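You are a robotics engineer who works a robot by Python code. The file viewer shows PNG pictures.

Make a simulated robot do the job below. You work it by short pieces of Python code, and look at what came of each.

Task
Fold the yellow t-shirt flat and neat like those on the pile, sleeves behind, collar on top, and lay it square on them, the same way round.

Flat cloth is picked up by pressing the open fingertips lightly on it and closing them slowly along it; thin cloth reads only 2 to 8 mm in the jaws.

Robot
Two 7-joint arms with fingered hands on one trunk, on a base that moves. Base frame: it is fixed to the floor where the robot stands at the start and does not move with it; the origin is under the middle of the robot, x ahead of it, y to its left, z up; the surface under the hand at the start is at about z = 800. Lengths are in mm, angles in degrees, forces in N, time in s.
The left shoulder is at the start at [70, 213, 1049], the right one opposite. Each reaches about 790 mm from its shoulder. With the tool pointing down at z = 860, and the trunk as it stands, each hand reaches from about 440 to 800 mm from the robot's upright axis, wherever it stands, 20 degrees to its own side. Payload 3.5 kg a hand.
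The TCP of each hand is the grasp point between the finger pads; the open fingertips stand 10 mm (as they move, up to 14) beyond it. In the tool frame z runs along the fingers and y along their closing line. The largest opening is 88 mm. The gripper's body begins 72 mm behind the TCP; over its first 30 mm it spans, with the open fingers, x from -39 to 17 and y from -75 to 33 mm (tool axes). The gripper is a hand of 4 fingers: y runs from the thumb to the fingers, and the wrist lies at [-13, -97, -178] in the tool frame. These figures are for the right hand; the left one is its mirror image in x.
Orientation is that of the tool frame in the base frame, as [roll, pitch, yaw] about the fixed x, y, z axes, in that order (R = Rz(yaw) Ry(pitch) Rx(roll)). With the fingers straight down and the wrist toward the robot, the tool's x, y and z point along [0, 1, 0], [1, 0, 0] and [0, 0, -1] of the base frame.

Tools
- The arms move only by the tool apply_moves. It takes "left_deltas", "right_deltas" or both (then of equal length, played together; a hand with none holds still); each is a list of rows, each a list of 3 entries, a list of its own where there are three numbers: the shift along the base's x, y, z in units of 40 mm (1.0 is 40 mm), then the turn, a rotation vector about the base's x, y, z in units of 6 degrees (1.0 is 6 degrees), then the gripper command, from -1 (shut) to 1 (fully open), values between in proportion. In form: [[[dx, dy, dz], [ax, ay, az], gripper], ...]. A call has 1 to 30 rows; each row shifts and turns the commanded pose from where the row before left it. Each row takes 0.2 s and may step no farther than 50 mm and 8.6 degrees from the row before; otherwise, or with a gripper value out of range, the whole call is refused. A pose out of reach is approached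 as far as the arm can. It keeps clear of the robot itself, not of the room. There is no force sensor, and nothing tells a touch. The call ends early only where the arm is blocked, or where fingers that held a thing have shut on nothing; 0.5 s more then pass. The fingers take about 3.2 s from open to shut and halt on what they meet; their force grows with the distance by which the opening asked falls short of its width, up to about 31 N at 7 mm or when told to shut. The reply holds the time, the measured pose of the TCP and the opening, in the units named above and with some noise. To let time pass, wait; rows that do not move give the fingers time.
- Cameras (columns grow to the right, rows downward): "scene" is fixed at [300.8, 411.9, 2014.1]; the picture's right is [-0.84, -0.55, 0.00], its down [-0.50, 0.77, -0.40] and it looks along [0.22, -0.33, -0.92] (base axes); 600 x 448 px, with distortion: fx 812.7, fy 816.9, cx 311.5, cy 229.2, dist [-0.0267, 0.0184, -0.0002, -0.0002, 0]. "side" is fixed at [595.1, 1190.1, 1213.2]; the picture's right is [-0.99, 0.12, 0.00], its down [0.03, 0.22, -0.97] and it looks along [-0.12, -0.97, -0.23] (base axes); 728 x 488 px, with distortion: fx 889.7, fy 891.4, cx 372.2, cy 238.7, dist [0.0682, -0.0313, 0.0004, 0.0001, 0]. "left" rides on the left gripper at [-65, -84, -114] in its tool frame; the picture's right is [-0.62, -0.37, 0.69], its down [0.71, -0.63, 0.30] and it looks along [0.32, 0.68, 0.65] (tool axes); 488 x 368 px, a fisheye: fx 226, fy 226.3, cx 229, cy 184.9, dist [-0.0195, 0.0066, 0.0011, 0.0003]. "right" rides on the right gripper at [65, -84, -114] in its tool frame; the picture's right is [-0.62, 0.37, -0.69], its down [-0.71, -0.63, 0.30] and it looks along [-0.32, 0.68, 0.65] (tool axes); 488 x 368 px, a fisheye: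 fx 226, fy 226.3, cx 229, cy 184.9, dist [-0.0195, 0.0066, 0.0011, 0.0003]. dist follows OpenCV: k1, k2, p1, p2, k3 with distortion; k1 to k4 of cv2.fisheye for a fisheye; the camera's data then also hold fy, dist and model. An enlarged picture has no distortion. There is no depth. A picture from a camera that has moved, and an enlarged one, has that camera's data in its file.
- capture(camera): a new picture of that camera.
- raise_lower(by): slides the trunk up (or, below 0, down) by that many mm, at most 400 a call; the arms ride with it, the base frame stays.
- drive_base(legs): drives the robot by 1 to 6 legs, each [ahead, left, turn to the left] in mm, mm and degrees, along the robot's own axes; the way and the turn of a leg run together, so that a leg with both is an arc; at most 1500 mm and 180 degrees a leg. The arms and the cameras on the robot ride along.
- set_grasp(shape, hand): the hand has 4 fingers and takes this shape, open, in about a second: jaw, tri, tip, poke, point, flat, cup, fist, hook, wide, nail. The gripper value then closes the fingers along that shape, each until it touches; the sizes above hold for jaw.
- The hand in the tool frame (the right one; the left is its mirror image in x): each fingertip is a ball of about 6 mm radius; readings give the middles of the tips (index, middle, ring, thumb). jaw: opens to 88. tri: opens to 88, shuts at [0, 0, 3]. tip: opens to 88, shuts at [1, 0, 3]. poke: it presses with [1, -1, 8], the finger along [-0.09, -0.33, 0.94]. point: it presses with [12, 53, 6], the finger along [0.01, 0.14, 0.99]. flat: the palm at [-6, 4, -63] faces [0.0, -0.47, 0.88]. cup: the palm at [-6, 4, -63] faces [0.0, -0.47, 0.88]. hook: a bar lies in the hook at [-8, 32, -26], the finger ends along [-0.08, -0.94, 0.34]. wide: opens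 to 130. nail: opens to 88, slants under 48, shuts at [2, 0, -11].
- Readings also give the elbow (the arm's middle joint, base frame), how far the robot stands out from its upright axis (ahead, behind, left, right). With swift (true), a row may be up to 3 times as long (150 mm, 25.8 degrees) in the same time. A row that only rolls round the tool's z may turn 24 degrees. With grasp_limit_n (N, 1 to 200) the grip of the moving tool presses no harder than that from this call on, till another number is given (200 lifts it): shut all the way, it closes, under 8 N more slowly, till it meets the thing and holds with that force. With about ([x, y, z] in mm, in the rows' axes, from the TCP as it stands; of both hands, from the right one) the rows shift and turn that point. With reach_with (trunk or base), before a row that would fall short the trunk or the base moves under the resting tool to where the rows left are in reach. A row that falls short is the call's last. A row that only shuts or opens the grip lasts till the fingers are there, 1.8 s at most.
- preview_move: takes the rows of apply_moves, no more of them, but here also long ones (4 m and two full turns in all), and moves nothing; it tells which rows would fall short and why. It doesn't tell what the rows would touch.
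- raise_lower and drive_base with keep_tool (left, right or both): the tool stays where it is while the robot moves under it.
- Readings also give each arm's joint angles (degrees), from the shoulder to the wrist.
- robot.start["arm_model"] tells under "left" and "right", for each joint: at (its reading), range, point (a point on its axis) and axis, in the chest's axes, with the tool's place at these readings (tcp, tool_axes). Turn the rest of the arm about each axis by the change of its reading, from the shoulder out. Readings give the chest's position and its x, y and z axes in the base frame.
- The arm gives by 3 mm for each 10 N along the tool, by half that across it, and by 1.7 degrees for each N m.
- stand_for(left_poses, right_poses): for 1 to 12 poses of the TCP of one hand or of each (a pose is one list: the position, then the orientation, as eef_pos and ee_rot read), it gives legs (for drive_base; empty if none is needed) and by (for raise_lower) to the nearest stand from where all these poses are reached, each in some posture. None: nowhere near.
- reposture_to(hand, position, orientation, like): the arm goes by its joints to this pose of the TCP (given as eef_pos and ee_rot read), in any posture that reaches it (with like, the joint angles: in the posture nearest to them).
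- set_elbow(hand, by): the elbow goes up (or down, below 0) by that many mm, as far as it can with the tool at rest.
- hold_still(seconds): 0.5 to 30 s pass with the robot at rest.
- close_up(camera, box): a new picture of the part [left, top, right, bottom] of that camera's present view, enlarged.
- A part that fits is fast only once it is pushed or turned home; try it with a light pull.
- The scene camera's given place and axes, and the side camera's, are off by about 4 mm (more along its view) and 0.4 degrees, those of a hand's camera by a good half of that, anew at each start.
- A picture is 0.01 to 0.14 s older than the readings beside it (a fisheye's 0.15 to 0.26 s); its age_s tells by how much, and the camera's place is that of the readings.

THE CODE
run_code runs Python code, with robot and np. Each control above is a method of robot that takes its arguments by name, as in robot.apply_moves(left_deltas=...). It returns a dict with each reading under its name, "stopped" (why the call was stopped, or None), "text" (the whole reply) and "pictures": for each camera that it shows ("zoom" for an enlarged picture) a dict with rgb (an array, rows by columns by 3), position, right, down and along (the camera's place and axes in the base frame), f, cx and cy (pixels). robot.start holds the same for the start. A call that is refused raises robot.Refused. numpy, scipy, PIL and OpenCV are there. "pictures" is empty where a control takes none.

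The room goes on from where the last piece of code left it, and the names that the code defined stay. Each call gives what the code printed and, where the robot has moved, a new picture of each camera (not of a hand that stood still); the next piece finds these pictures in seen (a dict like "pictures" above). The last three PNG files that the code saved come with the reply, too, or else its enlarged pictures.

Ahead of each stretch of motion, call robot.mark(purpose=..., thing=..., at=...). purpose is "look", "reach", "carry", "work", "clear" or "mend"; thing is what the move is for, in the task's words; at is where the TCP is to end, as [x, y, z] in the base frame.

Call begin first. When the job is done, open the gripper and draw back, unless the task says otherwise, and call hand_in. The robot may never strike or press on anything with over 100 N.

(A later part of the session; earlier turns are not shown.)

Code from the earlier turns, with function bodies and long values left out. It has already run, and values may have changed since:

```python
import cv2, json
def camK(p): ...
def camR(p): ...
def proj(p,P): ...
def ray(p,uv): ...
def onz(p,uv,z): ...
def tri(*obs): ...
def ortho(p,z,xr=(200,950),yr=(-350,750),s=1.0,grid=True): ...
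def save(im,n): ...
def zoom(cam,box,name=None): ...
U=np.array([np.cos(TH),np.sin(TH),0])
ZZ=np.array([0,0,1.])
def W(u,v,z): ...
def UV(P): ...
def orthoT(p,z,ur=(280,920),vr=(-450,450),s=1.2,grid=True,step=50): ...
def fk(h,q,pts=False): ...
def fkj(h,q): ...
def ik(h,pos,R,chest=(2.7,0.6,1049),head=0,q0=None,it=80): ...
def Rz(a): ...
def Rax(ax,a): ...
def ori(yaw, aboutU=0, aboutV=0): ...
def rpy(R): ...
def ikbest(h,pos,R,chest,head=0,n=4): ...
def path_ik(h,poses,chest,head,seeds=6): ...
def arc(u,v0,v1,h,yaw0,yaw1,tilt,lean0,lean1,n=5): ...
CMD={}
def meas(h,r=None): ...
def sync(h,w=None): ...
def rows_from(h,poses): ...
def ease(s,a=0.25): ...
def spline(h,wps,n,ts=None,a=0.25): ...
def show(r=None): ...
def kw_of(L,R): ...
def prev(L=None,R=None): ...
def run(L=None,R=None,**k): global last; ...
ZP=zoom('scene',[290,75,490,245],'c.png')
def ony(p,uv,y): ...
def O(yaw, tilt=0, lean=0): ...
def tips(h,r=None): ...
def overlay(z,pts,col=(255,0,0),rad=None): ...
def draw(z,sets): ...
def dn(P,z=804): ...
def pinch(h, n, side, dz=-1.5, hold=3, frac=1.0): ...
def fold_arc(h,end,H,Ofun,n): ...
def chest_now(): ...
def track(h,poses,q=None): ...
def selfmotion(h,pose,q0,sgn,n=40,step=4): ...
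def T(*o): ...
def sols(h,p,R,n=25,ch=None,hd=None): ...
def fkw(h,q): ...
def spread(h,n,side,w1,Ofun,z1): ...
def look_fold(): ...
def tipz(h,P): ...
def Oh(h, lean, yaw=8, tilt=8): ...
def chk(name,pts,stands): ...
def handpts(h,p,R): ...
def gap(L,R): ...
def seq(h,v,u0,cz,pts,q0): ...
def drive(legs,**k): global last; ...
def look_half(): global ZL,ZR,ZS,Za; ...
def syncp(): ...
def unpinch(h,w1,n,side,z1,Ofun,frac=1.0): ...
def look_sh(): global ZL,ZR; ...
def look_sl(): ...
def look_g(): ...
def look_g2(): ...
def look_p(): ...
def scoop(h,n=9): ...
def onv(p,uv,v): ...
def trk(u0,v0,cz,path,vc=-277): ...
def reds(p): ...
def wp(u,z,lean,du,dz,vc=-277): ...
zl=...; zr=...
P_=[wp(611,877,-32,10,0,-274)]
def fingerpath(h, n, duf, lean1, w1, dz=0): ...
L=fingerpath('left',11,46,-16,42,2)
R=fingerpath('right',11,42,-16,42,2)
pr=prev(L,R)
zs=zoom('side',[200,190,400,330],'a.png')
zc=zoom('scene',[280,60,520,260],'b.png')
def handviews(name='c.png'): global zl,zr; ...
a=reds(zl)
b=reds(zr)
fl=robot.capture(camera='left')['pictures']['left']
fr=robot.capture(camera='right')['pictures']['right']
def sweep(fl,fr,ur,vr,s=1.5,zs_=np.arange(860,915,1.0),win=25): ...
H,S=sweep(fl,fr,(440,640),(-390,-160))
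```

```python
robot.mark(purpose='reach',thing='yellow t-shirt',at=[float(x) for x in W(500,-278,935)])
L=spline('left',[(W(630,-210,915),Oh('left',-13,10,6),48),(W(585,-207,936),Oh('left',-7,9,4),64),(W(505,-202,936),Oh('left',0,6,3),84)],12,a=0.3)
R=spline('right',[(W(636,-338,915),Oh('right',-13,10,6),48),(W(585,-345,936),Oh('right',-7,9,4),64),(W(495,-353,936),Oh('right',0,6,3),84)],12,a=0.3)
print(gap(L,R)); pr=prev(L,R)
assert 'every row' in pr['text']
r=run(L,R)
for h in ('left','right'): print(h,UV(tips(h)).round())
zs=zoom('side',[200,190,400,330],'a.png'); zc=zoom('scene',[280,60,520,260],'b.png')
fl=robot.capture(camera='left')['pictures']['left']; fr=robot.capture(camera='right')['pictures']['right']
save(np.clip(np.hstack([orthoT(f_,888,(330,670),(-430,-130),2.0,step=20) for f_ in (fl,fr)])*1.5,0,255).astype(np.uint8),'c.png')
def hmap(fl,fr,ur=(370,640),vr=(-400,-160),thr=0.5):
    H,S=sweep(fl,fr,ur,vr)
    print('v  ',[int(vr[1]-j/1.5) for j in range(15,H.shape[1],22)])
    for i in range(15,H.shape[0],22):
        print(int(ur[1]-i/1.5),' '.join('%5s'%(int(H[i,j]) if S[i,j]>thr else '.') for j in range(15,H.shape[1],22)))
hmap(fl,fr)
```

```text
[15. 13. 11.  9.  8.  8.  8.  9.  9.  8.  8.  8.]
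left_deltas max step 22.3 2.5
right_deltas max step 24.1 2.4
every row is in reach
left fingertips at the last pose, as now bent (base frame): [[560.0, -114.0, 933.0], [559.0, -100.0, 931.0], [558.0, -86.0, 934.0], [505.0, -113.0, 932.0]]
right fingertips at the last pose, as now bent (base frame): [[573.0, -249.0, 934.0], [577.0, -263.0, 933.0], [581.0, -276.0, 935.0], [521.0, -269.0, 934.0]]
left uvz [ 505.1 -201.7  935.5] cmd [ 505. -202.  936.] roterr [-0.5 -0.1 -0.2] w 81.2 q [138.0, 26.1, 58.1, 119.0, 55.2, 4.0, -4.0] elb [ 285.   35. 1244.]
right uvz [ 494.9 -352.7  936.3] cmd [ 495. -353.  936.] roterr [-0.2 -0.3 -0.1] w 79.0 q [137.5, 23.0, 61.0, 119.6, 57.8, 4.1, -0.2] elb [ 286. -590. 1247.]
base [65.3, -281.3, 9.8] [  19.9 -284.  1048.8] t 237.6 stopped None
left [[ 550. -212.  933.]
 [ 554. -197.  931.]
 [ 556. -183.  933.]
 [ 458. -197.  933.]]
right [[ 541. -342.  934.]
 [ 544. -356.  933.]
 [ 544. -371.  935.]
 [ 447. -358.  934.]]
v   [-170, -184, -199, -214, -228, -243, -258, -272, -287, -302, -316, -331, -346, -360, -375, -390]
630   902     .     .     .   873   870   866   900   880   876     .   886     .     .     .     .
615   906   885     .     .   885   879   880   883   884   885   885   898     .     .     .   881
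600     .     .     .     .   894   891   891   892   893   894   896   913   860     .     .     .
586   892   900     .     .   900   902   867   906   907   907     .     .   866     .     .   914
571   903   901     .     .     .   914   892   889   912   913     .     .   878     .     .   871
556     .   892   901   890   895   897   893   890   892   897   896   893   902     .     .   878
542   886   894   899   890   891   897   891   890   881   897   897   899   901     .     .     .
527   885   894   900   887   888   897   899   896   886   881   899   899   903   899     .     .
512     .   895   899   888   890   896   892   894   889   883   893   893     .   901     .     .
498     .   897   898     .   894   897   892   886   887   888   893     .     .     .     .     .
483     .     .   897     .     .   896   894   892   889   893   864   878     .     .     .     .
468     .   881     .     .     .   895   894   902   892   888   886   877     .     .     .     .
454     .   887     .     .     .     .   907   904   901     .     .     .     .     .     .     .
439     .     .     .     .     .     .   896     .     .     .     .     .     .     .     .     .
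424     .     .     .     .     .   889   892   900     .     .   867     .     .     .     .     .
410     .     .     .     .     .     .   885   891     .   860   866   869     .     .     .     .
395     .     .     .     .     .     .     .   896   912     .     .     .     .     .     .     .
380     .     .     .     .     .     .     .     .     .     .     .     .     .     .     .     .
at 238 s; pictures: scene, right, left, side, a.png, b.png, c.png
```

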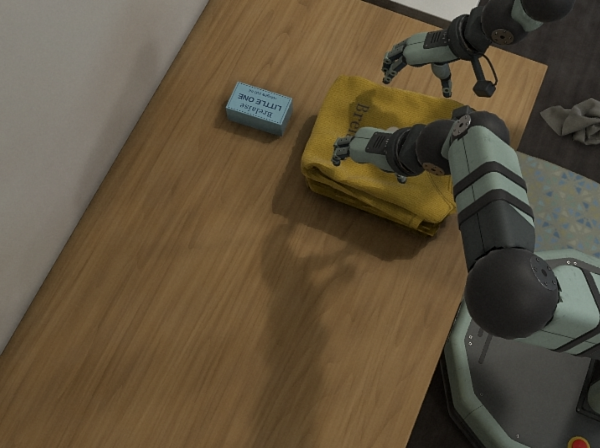

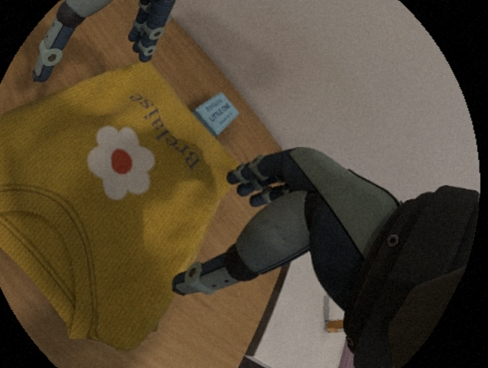

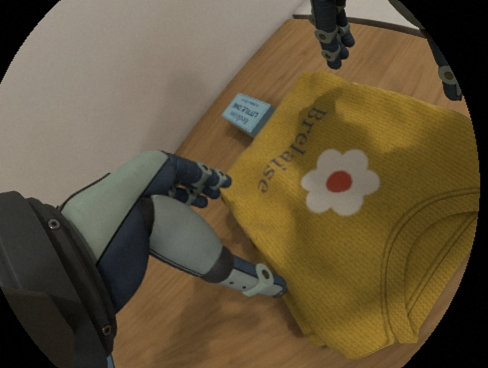

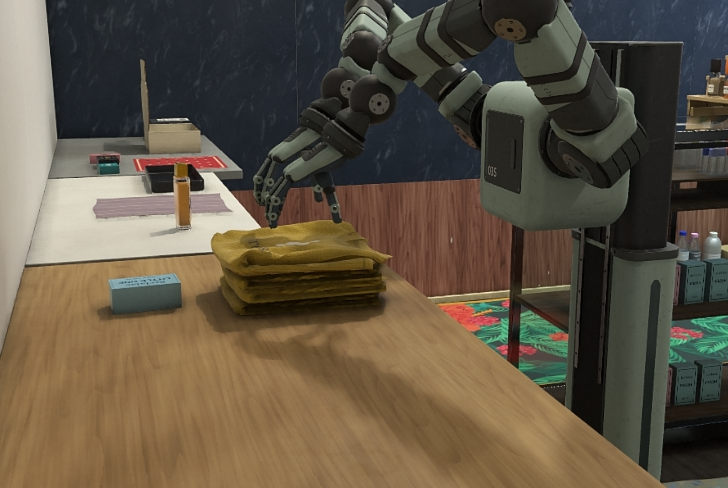

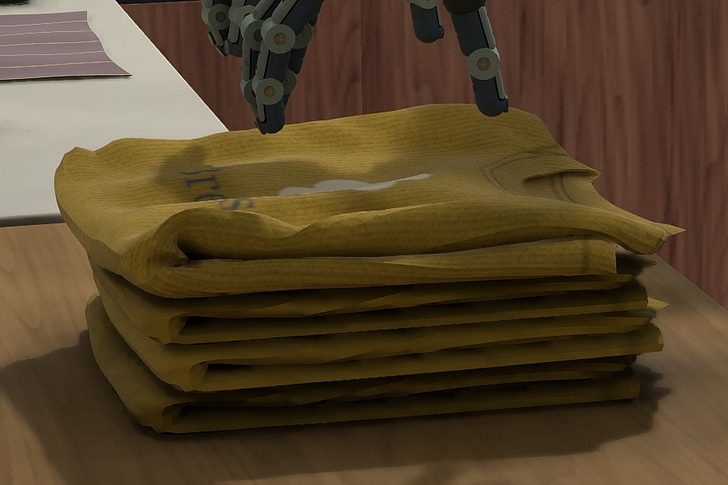

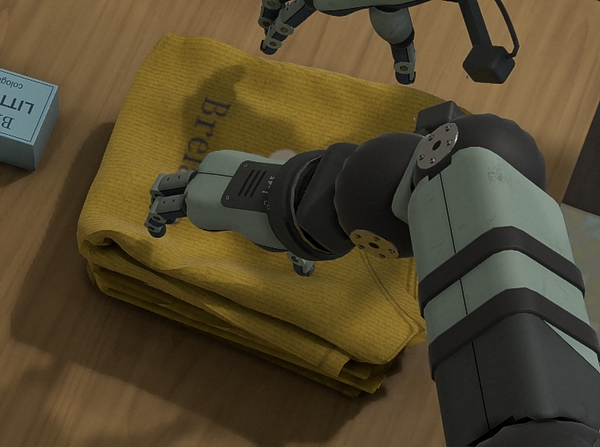

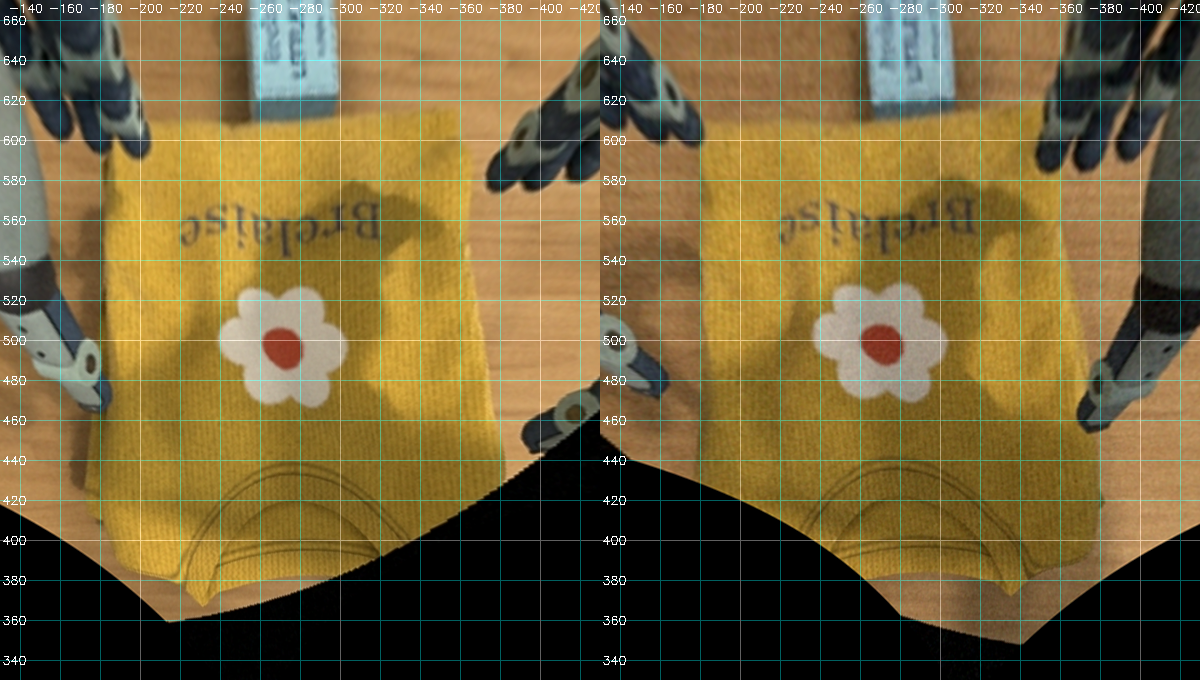

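```python
robot.mark(purpose='work',thing='yellow t-shirt',at=[float(x) for x in W(512,-277,879)])
OL=Oh('left',0,4,2); OR=Oh('right',0,4,2)
L=spline('left',[(W(533,-203,912),OL,84),(W(536,-203,879),OL,84)],7,a=0.35)
R=spline('right',[(W(488,-351,912),OR,84),(W(487,-351,880),OR,84)],7,a=0.35)
L+= [L[-1]]*2; R+=[R[-1]]*2
print(gap(L,R)); pr=prev(L,R)
assert 'every row' in pr['text']
r=run(L,R)
for h in ('left','right'): print(h,UV(tips(h)).round())
zs=zoom('side',[200,190,400,330],'a.png'); zc=zoom('scene',[280,60,520,260],'b.png')
```

```text
[ 8.  9. 14. 16. 18. 18. 18. 18. 18.]
left_deltas max step 15.1 0.9
right_deltas max step 12.3 1.1
every row is in reach
left fingertips at the last pose, as now bent (base frame): [[610.0, -107.0, 876.0], [610.0, -92.0, 874.0], [609.0, -79.0, 877.0], [516.0, -111.0, 876.0]]
right fingertips at the last pose, as now bent (base frame): [[584.0, -244.0, 878.0], [589.0, -258.0, 877.0], [592.0, -272.0, 879.0], [494.0, -272.0, 878.0]]
left uvz [ 536.2 -202.2  879. ] cmd [ 536. -203.  879.] roterr [-0.4 -0.   0.1] w 79.9 q [129.5, 21.3, 53.3, 112.6, 51.4, 10.8, -5.1] elb [ 318.   13. 1216.]
right uvz [ 486.6 -350.8  880.6] cmd [ 487. -351.  880.] roterr [-0.1 -0.6 -0. ] w 78.8 q [131.1, 19.2, 58.3, 122.9, 57.9, 13.8, 6.3] elb [ 311. -572. 1227.]
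base [65.3, -281.3, 9.8] [  19.8 -283.9 1049.3] t 239.7 stopped None
left [[ 582. -211.  876.]
 [ 585. -197.  876.]
 [ 586. -182.  877.]
 [ 489. -199.  877.]]
right [[ 533. -342.  879.]
 [ 535. -356.  878.]
 [ 535. -371.  879.]
 [ 439. -354.  878.]]
at 240 s; pictures: scene, right, left, side, a.png, b.png
```

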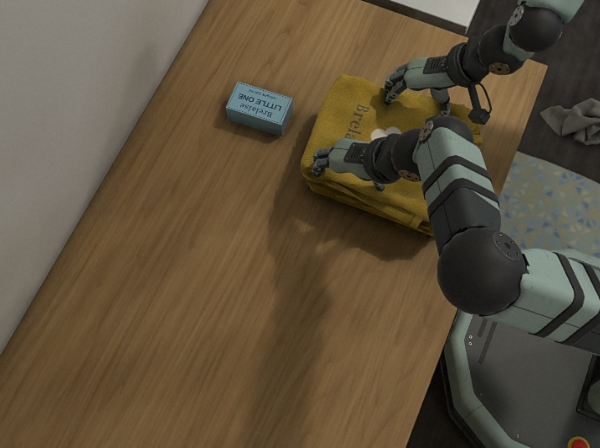

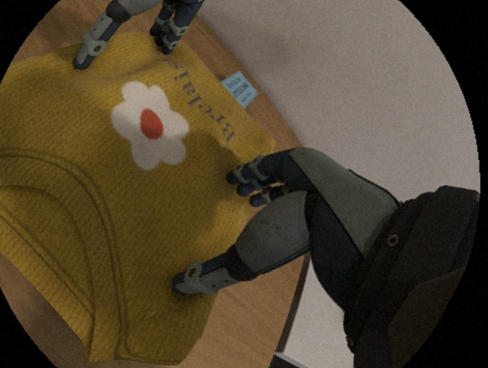

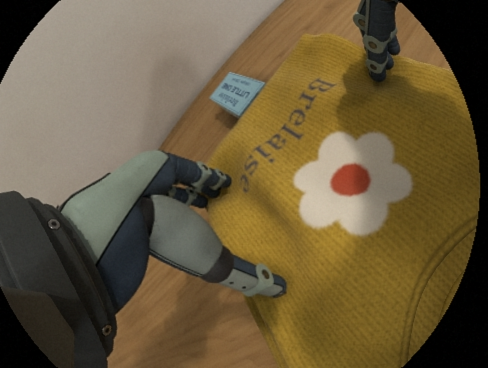

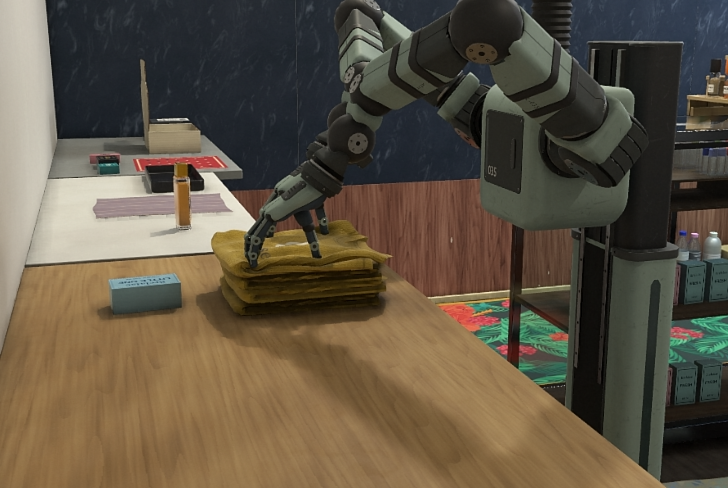

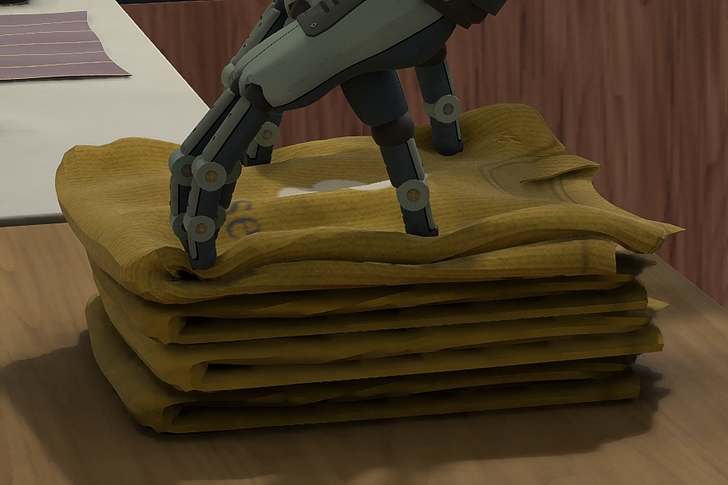

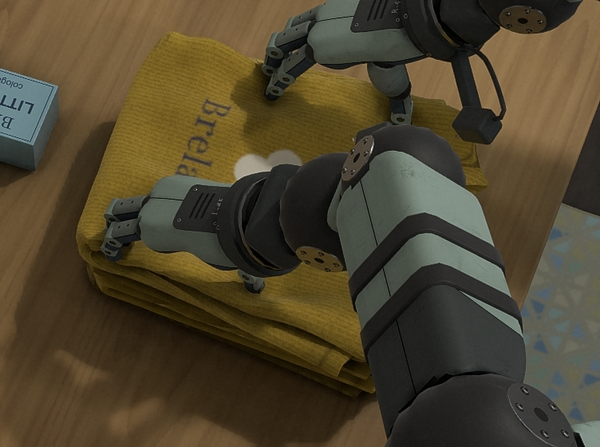

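```python
robot.mark(purpose='clear',thing='yellow t-shirt',at=[float(x) for x in W(512,-277,930)])
L=spline('left',[(W(536,-203,930),OL,84)],5,a=0.35)
R=spline('right',[(W(487,-351,930),OR,84)],5,a=0.35)
r=run(L,R)
zs=zoom('side',[200,190,400,330],'a.png'); zc=zoom('scene',[280,60,520,260],'b.png')
fl=robot.capture(camera='left')['pictures']['left']; fr=robot.capture(camera='right')['pictures']['right']
hmap(fl,fr)
```

```text
left uvz [ 536.5 -202.5  929.7] cmd [ 536. -203.  930.] roterr [-0.4 -0.   0.1] w 81.2 q [134.9, 22.5, 56.7, 111.0, 55.0, 3.2, -6.4] elb [ 299.   19. 1237.]
right uvz [ 486.3 -350.5  930.4] cmd [ 487. -351.  930.] roterr [-0.1 -0.5 -0.1] w 82.5 q [137.7, 20.8, 61.3, 121.4, 59.7, 5.0, 4.7] elb [ 288. -579. 1251.]
base [65.3, -281.3, 9.8] [  20.  -284.1 1049.2] t 241.3 stopped None
v   [-170, -184, -199, -214, -228, -243, -258, -272, -287, -302, -316, -331, -346, -360, -375, -390]
630     .     .   888     .   874     .   874   877   878     .   881     .     .     .   887     .
615     .     .     .   885   883   879   878   880   881   881     .     .     .     .   891     .
600     .     .     .   888     .     .   886   887     .     .     .     .     .     .     .     .
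586     .   905     .     .     .     .   873     .     .     .     .     .     .     .     .     .
571     .     .     .     .     .     .     .     .     .   893     .     .     .     .     .     .
556     .     .   911     .     .     .     .     .     .     .     .     .   887     .     .     .
542     .   899   901     .     .   905   881   880   877     .     .   889   901     .     .     .
527     .     .   902     .   897   893   887   884     .   886   897   893     .   896   886     .
512     .     .     .     .   897     .   894   881   891   906   897   899     .   899     .     .
498     .     .     .     .   861   898   860   887   890   890   891     .     .   898     .     .
483     .     .   897     .     .     .   903   885   889   888   879   860   896     .     .     .
468     .   914     .     .     .   912   888   892   886   893   880   891   913     .     .     .
454     .   891     .     .     .     .     .     .     .     .   904   877     .     .     .     .
439   885   889   900     .     .     .   883   884   883   880     .     .     .     .     .     .
424   888   896   904   913     .   883     .   875     .     .     .     .     .     .     .     .
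410   883   898   912     .     .     .     .   914     .     .     .     .     .     .     .     .
395     .   867   893   914     .     .   874     .     .     .     .     .     .     .     .     .
380     .     .     .   879   870     .     .     .     .     .     .     .     .     .     .     .
at 241 s; pictures: scene, right, left, side, a.png, b.png
```

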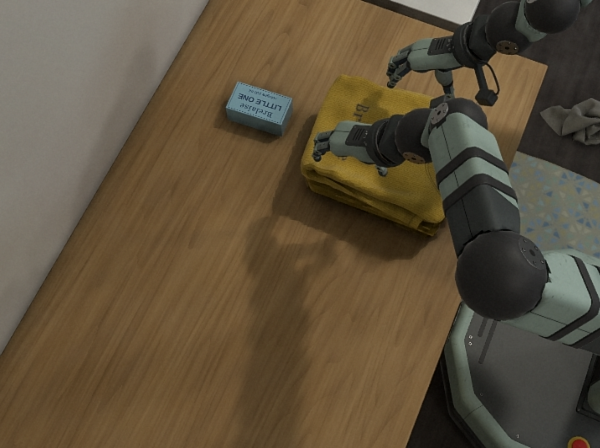

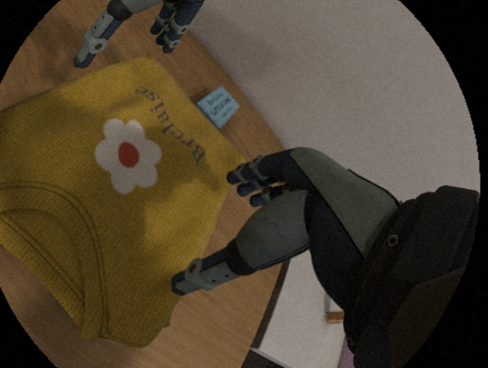

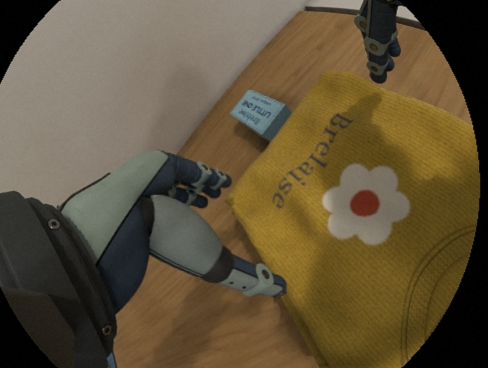

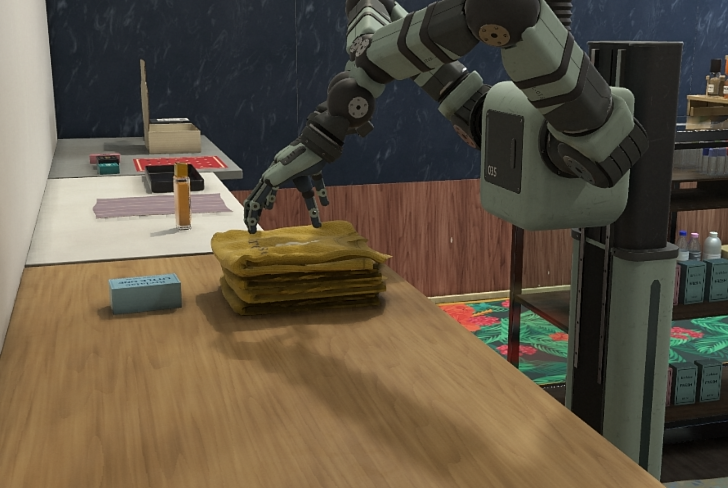

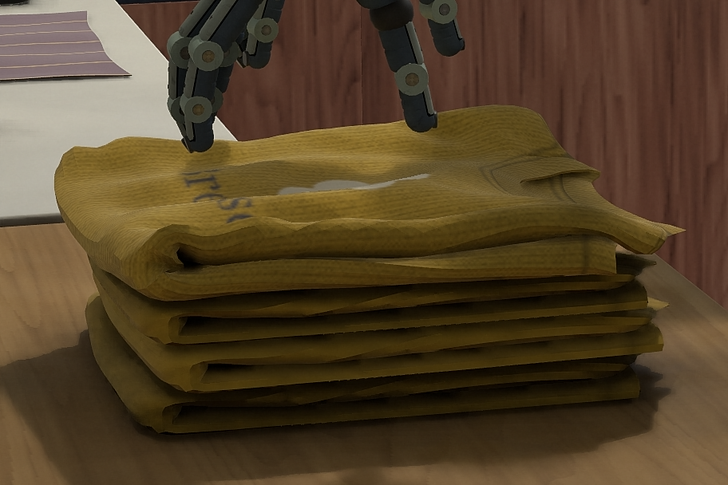

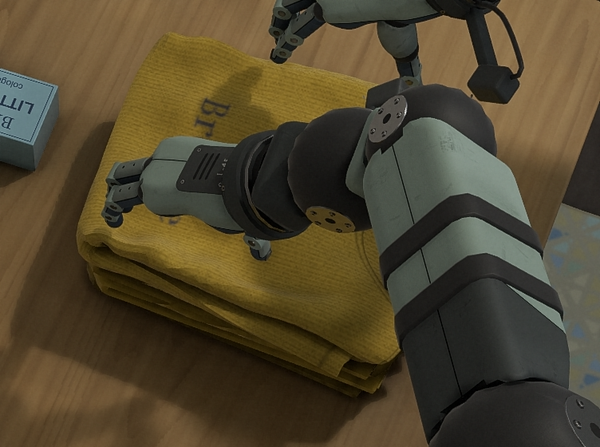

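```python
robot.mark(purpose='work',thing='yellow t-shirt',at=[float(x) for x in W(555,-340,879)])
R=spline('right',[(W(535,-343,926),OR,84),(W(554,-340,905),OR,84),(W(555,-340,878),OR,84)],8,a=0.3); R+=[R[-1]]
L=[CMD['left']]*len(R)
print(gap(L,R))
R2=None
pr=prev(None,R)
save_cmd=dict(CMD)
CMD['right']=R[-1]
R2=spline('right',[(W(553,-341,912),OR,84),(W(510,-351,926),OR,84),(W(467,-360,914),OR,84),(W(464,-360,880),OR,84)],12,a=0.25); R2+=[R2[-1]]
L2=spline('left',[(W(505,-202,922),OL,84),(W(495,-202,903),OL,84),(W(494,-202,879),OL,84)],12,a=0.25); L2+=[L2[-1]]
print(gap(L2,R2))
CMD.update(save_cmd)
pr=prev(L+L2,R+R2)
```

```text
[ 14.   3.  -9. -14.  -7.   4.  14.  18.  18.]
right_deltas max step 20.3 0.0
every row is in reach
right fingertips at the last pose, as now bent (base frame): [[650.0, -222.0, 876.0], [654.0, -235.0, 875.0], [658.0, -250.0, 877.0], [559.0, -249.0, 876.0]]
[15.  9.  4.  4. -2. -3.  2. 11. 14. 13. 13. 13. 13.]
left_deltas max step 9.5 0.0
right_deltas max step 20.8 0.0
every row is in reach
left fingertips at the last pose, as now bent (base frame): [[568.0, -113.0, 876.0], [569.0, -99.0, 874.0], [567.0, -85.0, 877.0], [474.0, -118.0, 876.0]]
right fingertips at the last pose, as now bent (base frame): [[563.0, -257.0, 877.0], [568.0, -271.0, 877.0], [571.0, -285.0, 879.0], [473.0, -285.0, 877.0]]
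at 241 s; pictures: scene, side
```

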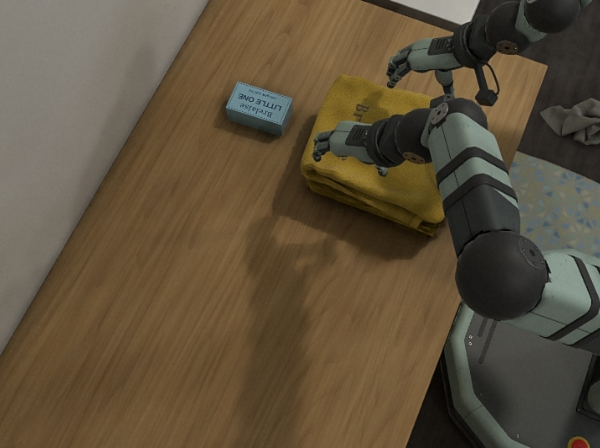

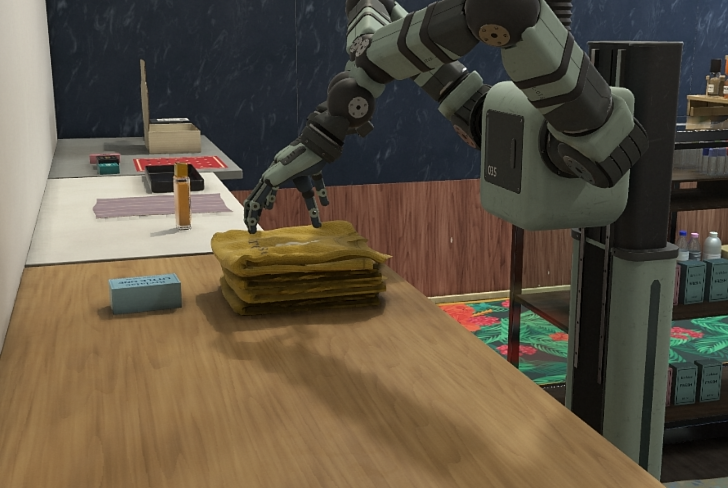

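```python
OL2=Oh('left',0,9,4); OR2=Oh('right',0,9,4)
save_cmd=dict(CMD)
R=spline('right',[(W(535,-345,926),OR2,84),(W(554,-343,905),OR2,84),(W(555,-343,878),OR2,84)],8,a=0.3); R+=[R[-1]]
L=spline('left',[(W(520,-190,928),OL2,84),(W(497,-188,925),OL2,84)],8,a=0.3,ts=np.array([0,0.3,1])); L+=[L[-1]]
print(gap(L,R))
CMD['right']=R[-1]; CMD['left']=L[-1]
R2=spline('right',[(W(553,-344,912),OR2,84),(W(510,-351,926),OR2,84),(W(467,-354,914),OR2,84),(W(464,-354,880),OR2,84)],12,a=0.25); R2+=[R2[-1]]
L2=spline('left',[(W(496,-190,924),OL2,84),(W(495,-205,910),OL2,84),(W(494,-206,879),OL2,84)],12,a=0.25,ts=np.array([0,0.55,0.8,1])); L2+=[L2[-1]]
print(gap(L2,R2))
CMD.update(save_cmd)
pr=prev(L+L2,R+R2)
for nm,(p,R_,w) in (('R1',R[-1]),('R2',R2[-1]),('L2',L2[-1])):
    s=-1 if nm[0]=='L' else 1
    print(nm,UV(p+np.array([[5*s,47,2],[-9*s,48,3],[-23*s,48,0],[0,-48,1]])@R_.T).round().tolist())
if 'every row' in pr['text'] and min(gap(L+L2,R+R2))>=5:
    r=run(L+L2,R+R2)
    zs=zoom('side',[200,190,400,330],'a.png')
```

```text
[15. 14. 23. 30. 41. 49. 55. 58. 58.]
[56. 52. 48. 44. 37. 33. 30. 27. 25. 25. 25. 25. 25.]
left_deltas max step 13.7 2.7
right_deltas max step 20.6 2.0
every row is in reach
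left fingertips at the last pose, as now bent (base frame): [[569.0, -121.0, 876.0], [570.0, -107.0, 874.0], [570.0, -93.0, 876.0], [475.0, -118.0, 876.0]]
right fingertips at the last pose, as now bent (base frame): [[561.0, -247.0, 878.0], [566.0, -260.0, 877.0], [571.0, -275.0, 878.0], [472.0, -283.0, 877.0]]
R1 [[601.0, -331.0, 877.0], [604.0, -344.0, 875.0], [606.0, -358.0, 877.0], [508.0, -350.0, 876.0]]
R2 [[510.0, -342.0, 879.0], [513.0, -355.0, 877.0], [515.0, -369.0, 879.0], [417.0, -361.0, 878.0]]
L2 [[540.0, -218.0, 878.0], [543.0, -205.0, 876.0], [545.0, -191.0, 878.0], [447.0, -199.0, 877.0]]
left uvz [ 493.9 -205.4  879.1] cmd [ 494. -206.  879.] roterr [-0.5  0.1  0.1] w 81.2 q [131.7, 26.1, 54.3, 123.4, 49.8, 14.1, -4.4] elb [ 305.   37. 1220.]
right uvz [ 463.2 -353.6  880.6] cmd [ 464. -354.  880.] roterr [-0.1 -0.3  0.1] w 82.5 q [132.4, 23.9, 58.1, 129.3, 54.5, 16.0, 3.1] elb [ 302. -595. 1227.]
base [65.3, -281.3, 9.8] [  19.7 -283.9 1049.1] t 245.9 stopped None
at 246 s; pictures: scene, right, left, side, a.png
```

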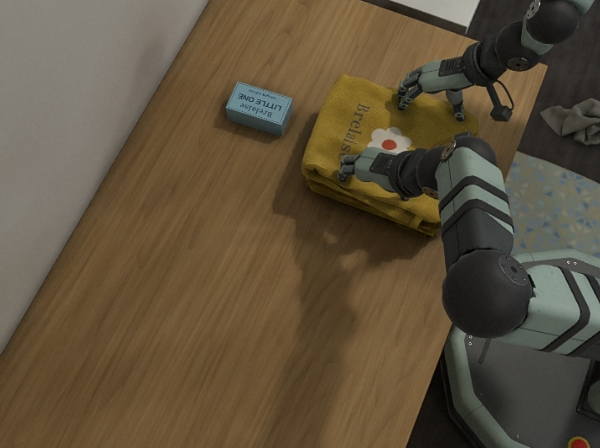

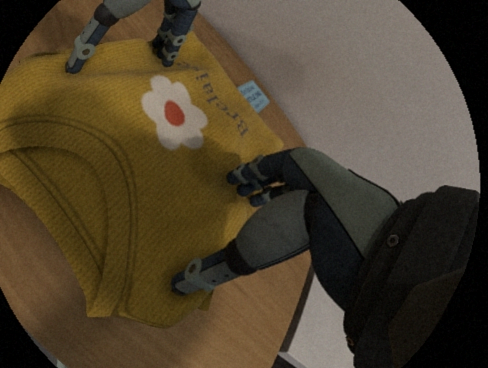

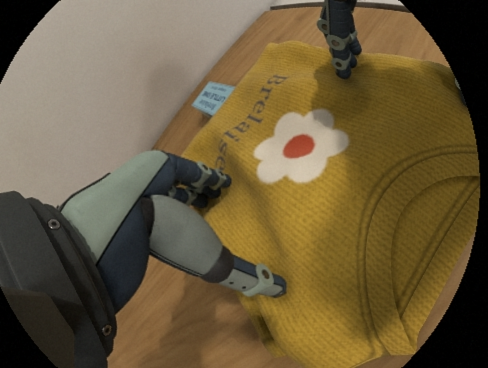

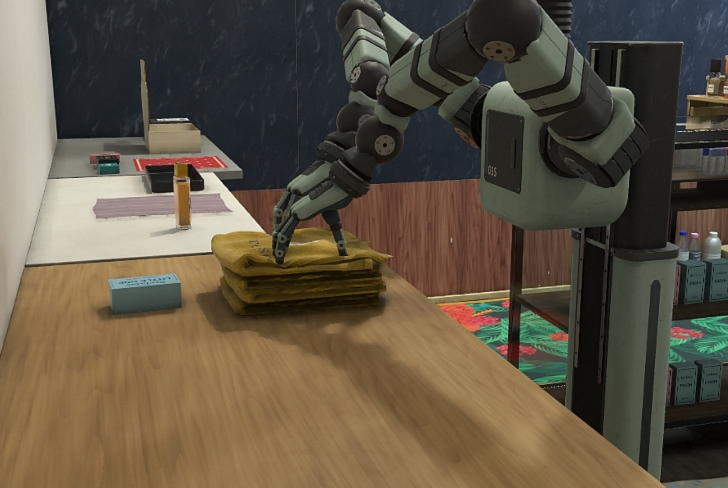

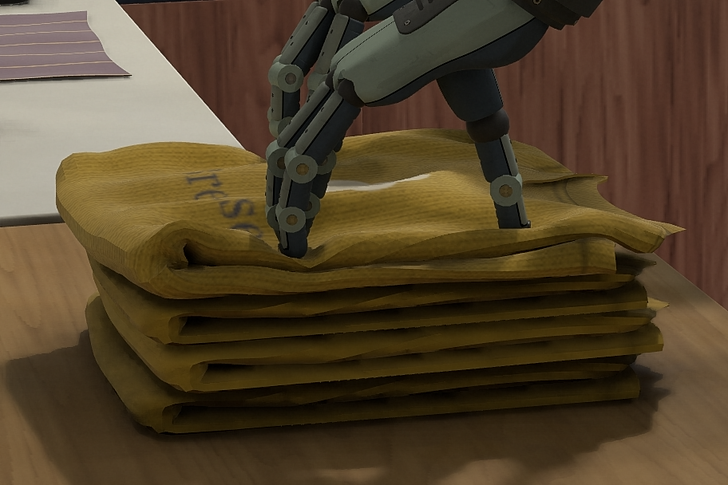

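```python
robot.mark(purpose='clear',thing='yellow t-shirt',at=[float(x) for x in W(450,20,1010)])
L=spline('left',[(W(494,-205,925),OL2,86),(W(485,-140,975),Oh('left',0,5,3),88),(W(450,20,1010),Oh('left',0,-5,0),88)],14,a=0.3)
R=spline('right',[(W(464,-355,925),OR2,86),(W(462,-400,970),Oh('right',0,6,3),88),(W(455,-520,1000),Oh('right',0,-3,0),88)],14,a=0.3)
print(gap(L,R)); pr=prev(L,R)
assert 'every row' in pr['text']
r=run(L,R)
zs=zoom('side',[200,190,400,330],'a.png'); zc=zoom('scene',[290,60,500,245],'b.png')
save(np.hstack([orthoT(zc,884,(330,670),(-430,-130),2.0,step=20),orthoT(ZP,856,(330,670),(-430,-130),2.0,step=20)]),'c.png')
```

```text
[ 25.  25.  26.  29.  52.  96. 136. 175. 216. 261. 301. 330. 349. 355.]
left_deltas max step 35.0 1.9
right_deltas max step 26.8 1.8
every row is in reach
left fingertips at the last pose, as now bent (base frame): [[487.0, 106.0, 1006.0], [484.0, 119.0, 1005.0], [480.0, 133.0, 1008.0], [394.0, 86.0, 1007.0]]
right fingertips at the last pose, as now bent (base frame): [[584.0, -422.0, 997.0], [587.0, -436.0, 997.0], [588.0, -451.0, 1000.0], [490.0, -439.0, 998.0]]
left uvz [ 450.5   21.4 1009.3] cmd [ 450.   20. 1010.] roterr [-0.3 -0.3 -0.2] w 86.7 q [165.2, 61.5, 46.9, 124.5, 75.5, -7.7, -28.4] elb [ 149.  178. 1198.]
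right uvz [ 455.1 -519.7 1000.6] cmd [ 455. -520. 1000.] roterr [-0.6 -0.4  0.2] w 87.3 q [156.9, 49.8, 54.0, 128.2, 70.7, -6.5, -14.8] elb [ 182. -708. 1234.]
base [65.3, -281.3, 9.8] [  19.  -283.6 1048.8] t 249.2 stopped None
at 249 s; pictures: scene, right, left, side, a.png, b.png, c.png
```

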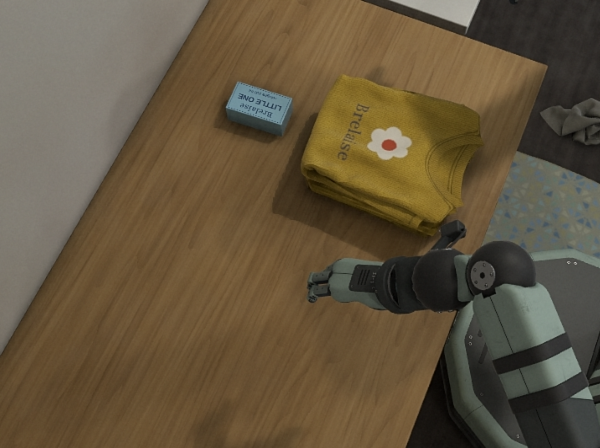

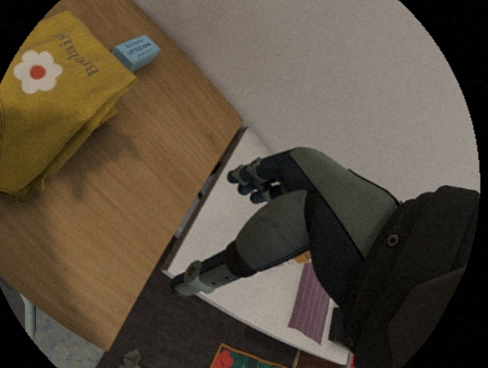

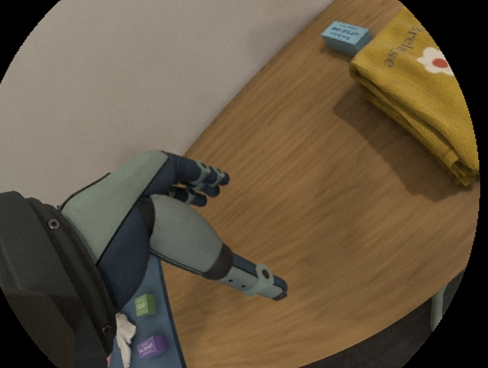

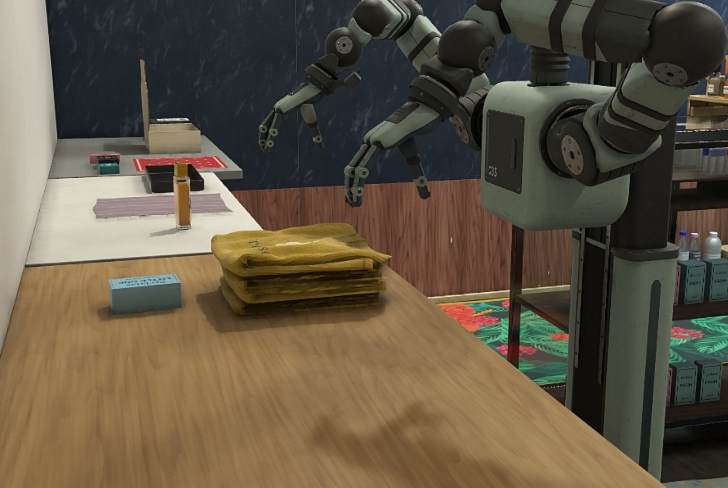

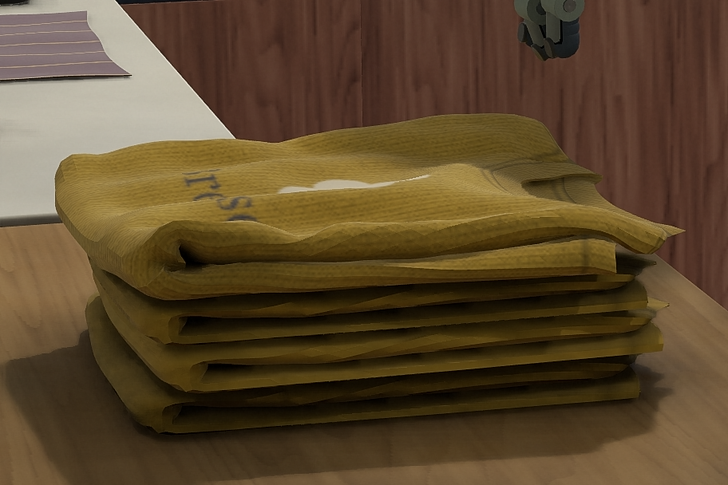

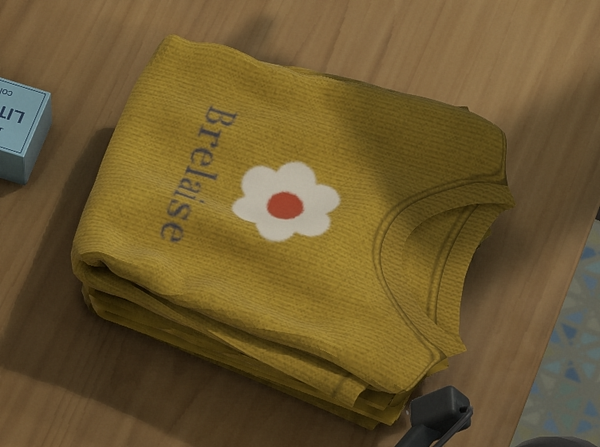

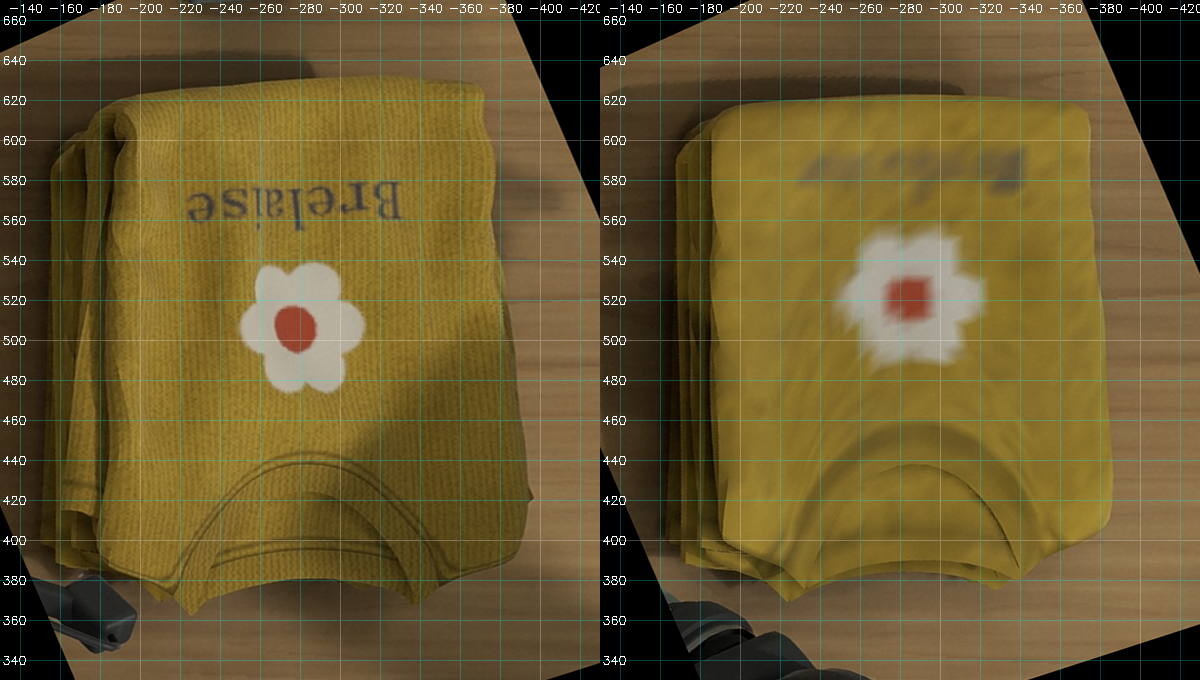

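```python
zr=zoom('right',[0,20,170,210]); zl=zoom('left',[330,10,488,200])
save(np.clip(np.hstack([cv2.resize(z_['rgb'],None,fx=1.5,fy=1.5,interpolation=cv2.INTER_CUBIC) for z_ in (zl,zr)])*1.5,0,255).astype(np.uint8),'a.png')
s0=robot.start['pictures']; sc=robot.capture(camera='scene')['pictures']['scene']; sd=robot.capture(camera='side')['pictures']['side']
save(np.hstack([s0['scene']['rgb'],sc['rgb']]),'b.png'); save(np.hstack([s0['side']['rgb'],sd['rgb']]),'c.png')
print('right edge',onv(zs,[[480,114],[400,122],[290,139],[170,141],[70,156]],-355).round())
print('left edge',onv(zs,[[400,217],[300,232],[230,222],[180,226],[560,218]],-182).round())
```

```text
right edge [[ 423. -355.  899.]
 [ 463. -355.  897.]
 [ 517. -355.  892.]
 [ 575. -355.  895.]
 [ 622. -355.  891.]]
left edge [[ 504. -182.  894.]
 [ 547. -182.  891.]
 [ 577. -182.  897.]
 [ 598. -182.  897.]
 [ 433. -182.  889.]]
at 249 s; pictures: a.png, b.png, c.png
```

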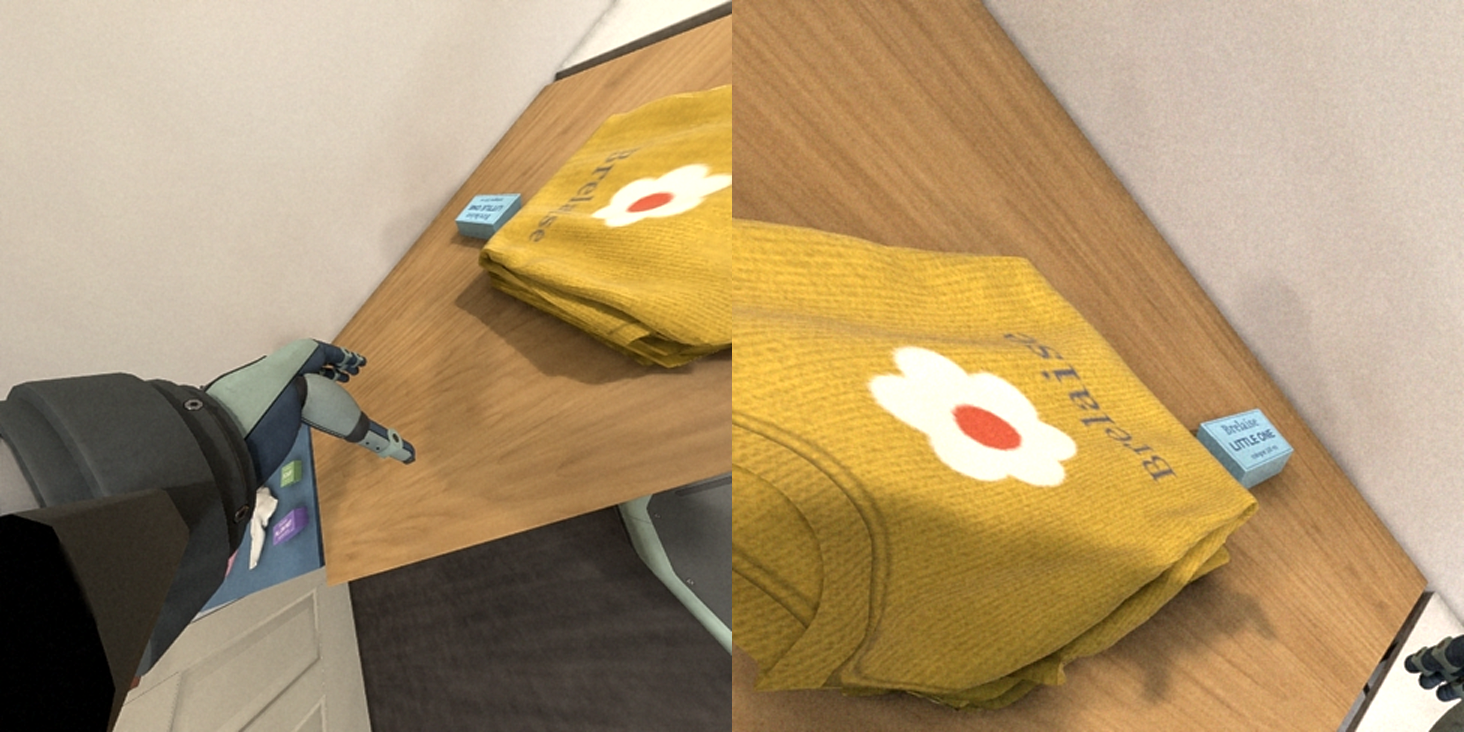

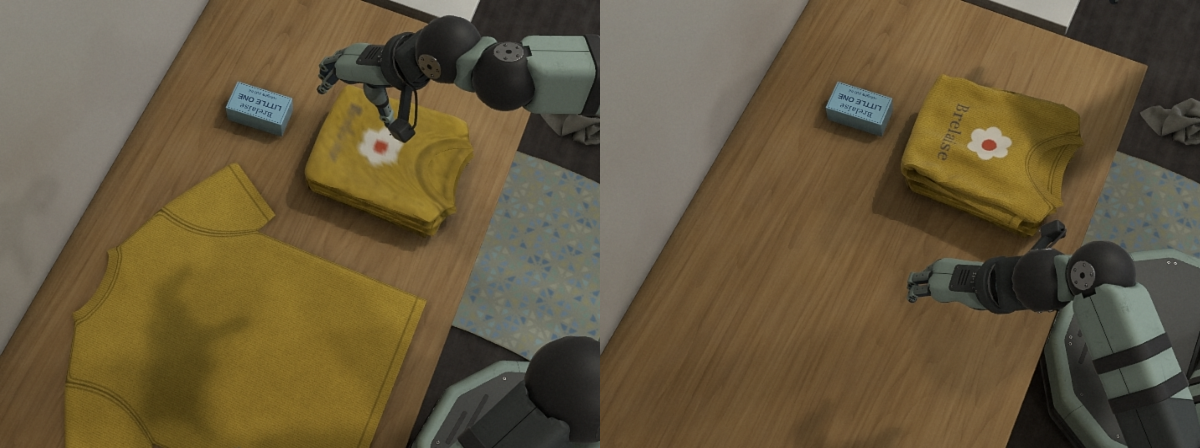

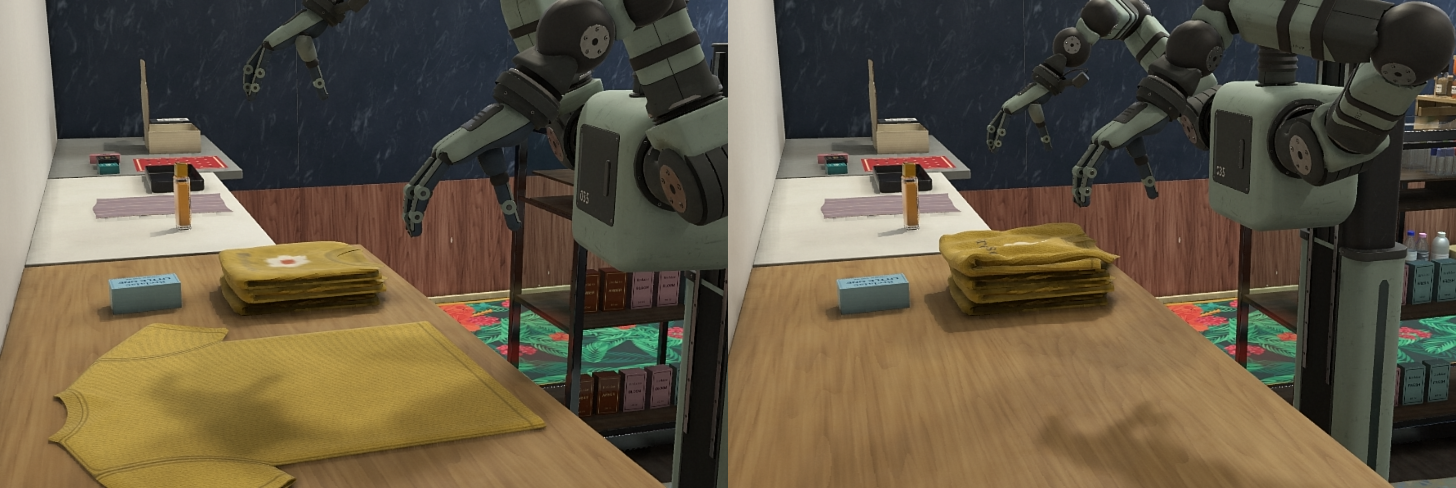

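Request:
hand_in()

```text
Handed in.
```

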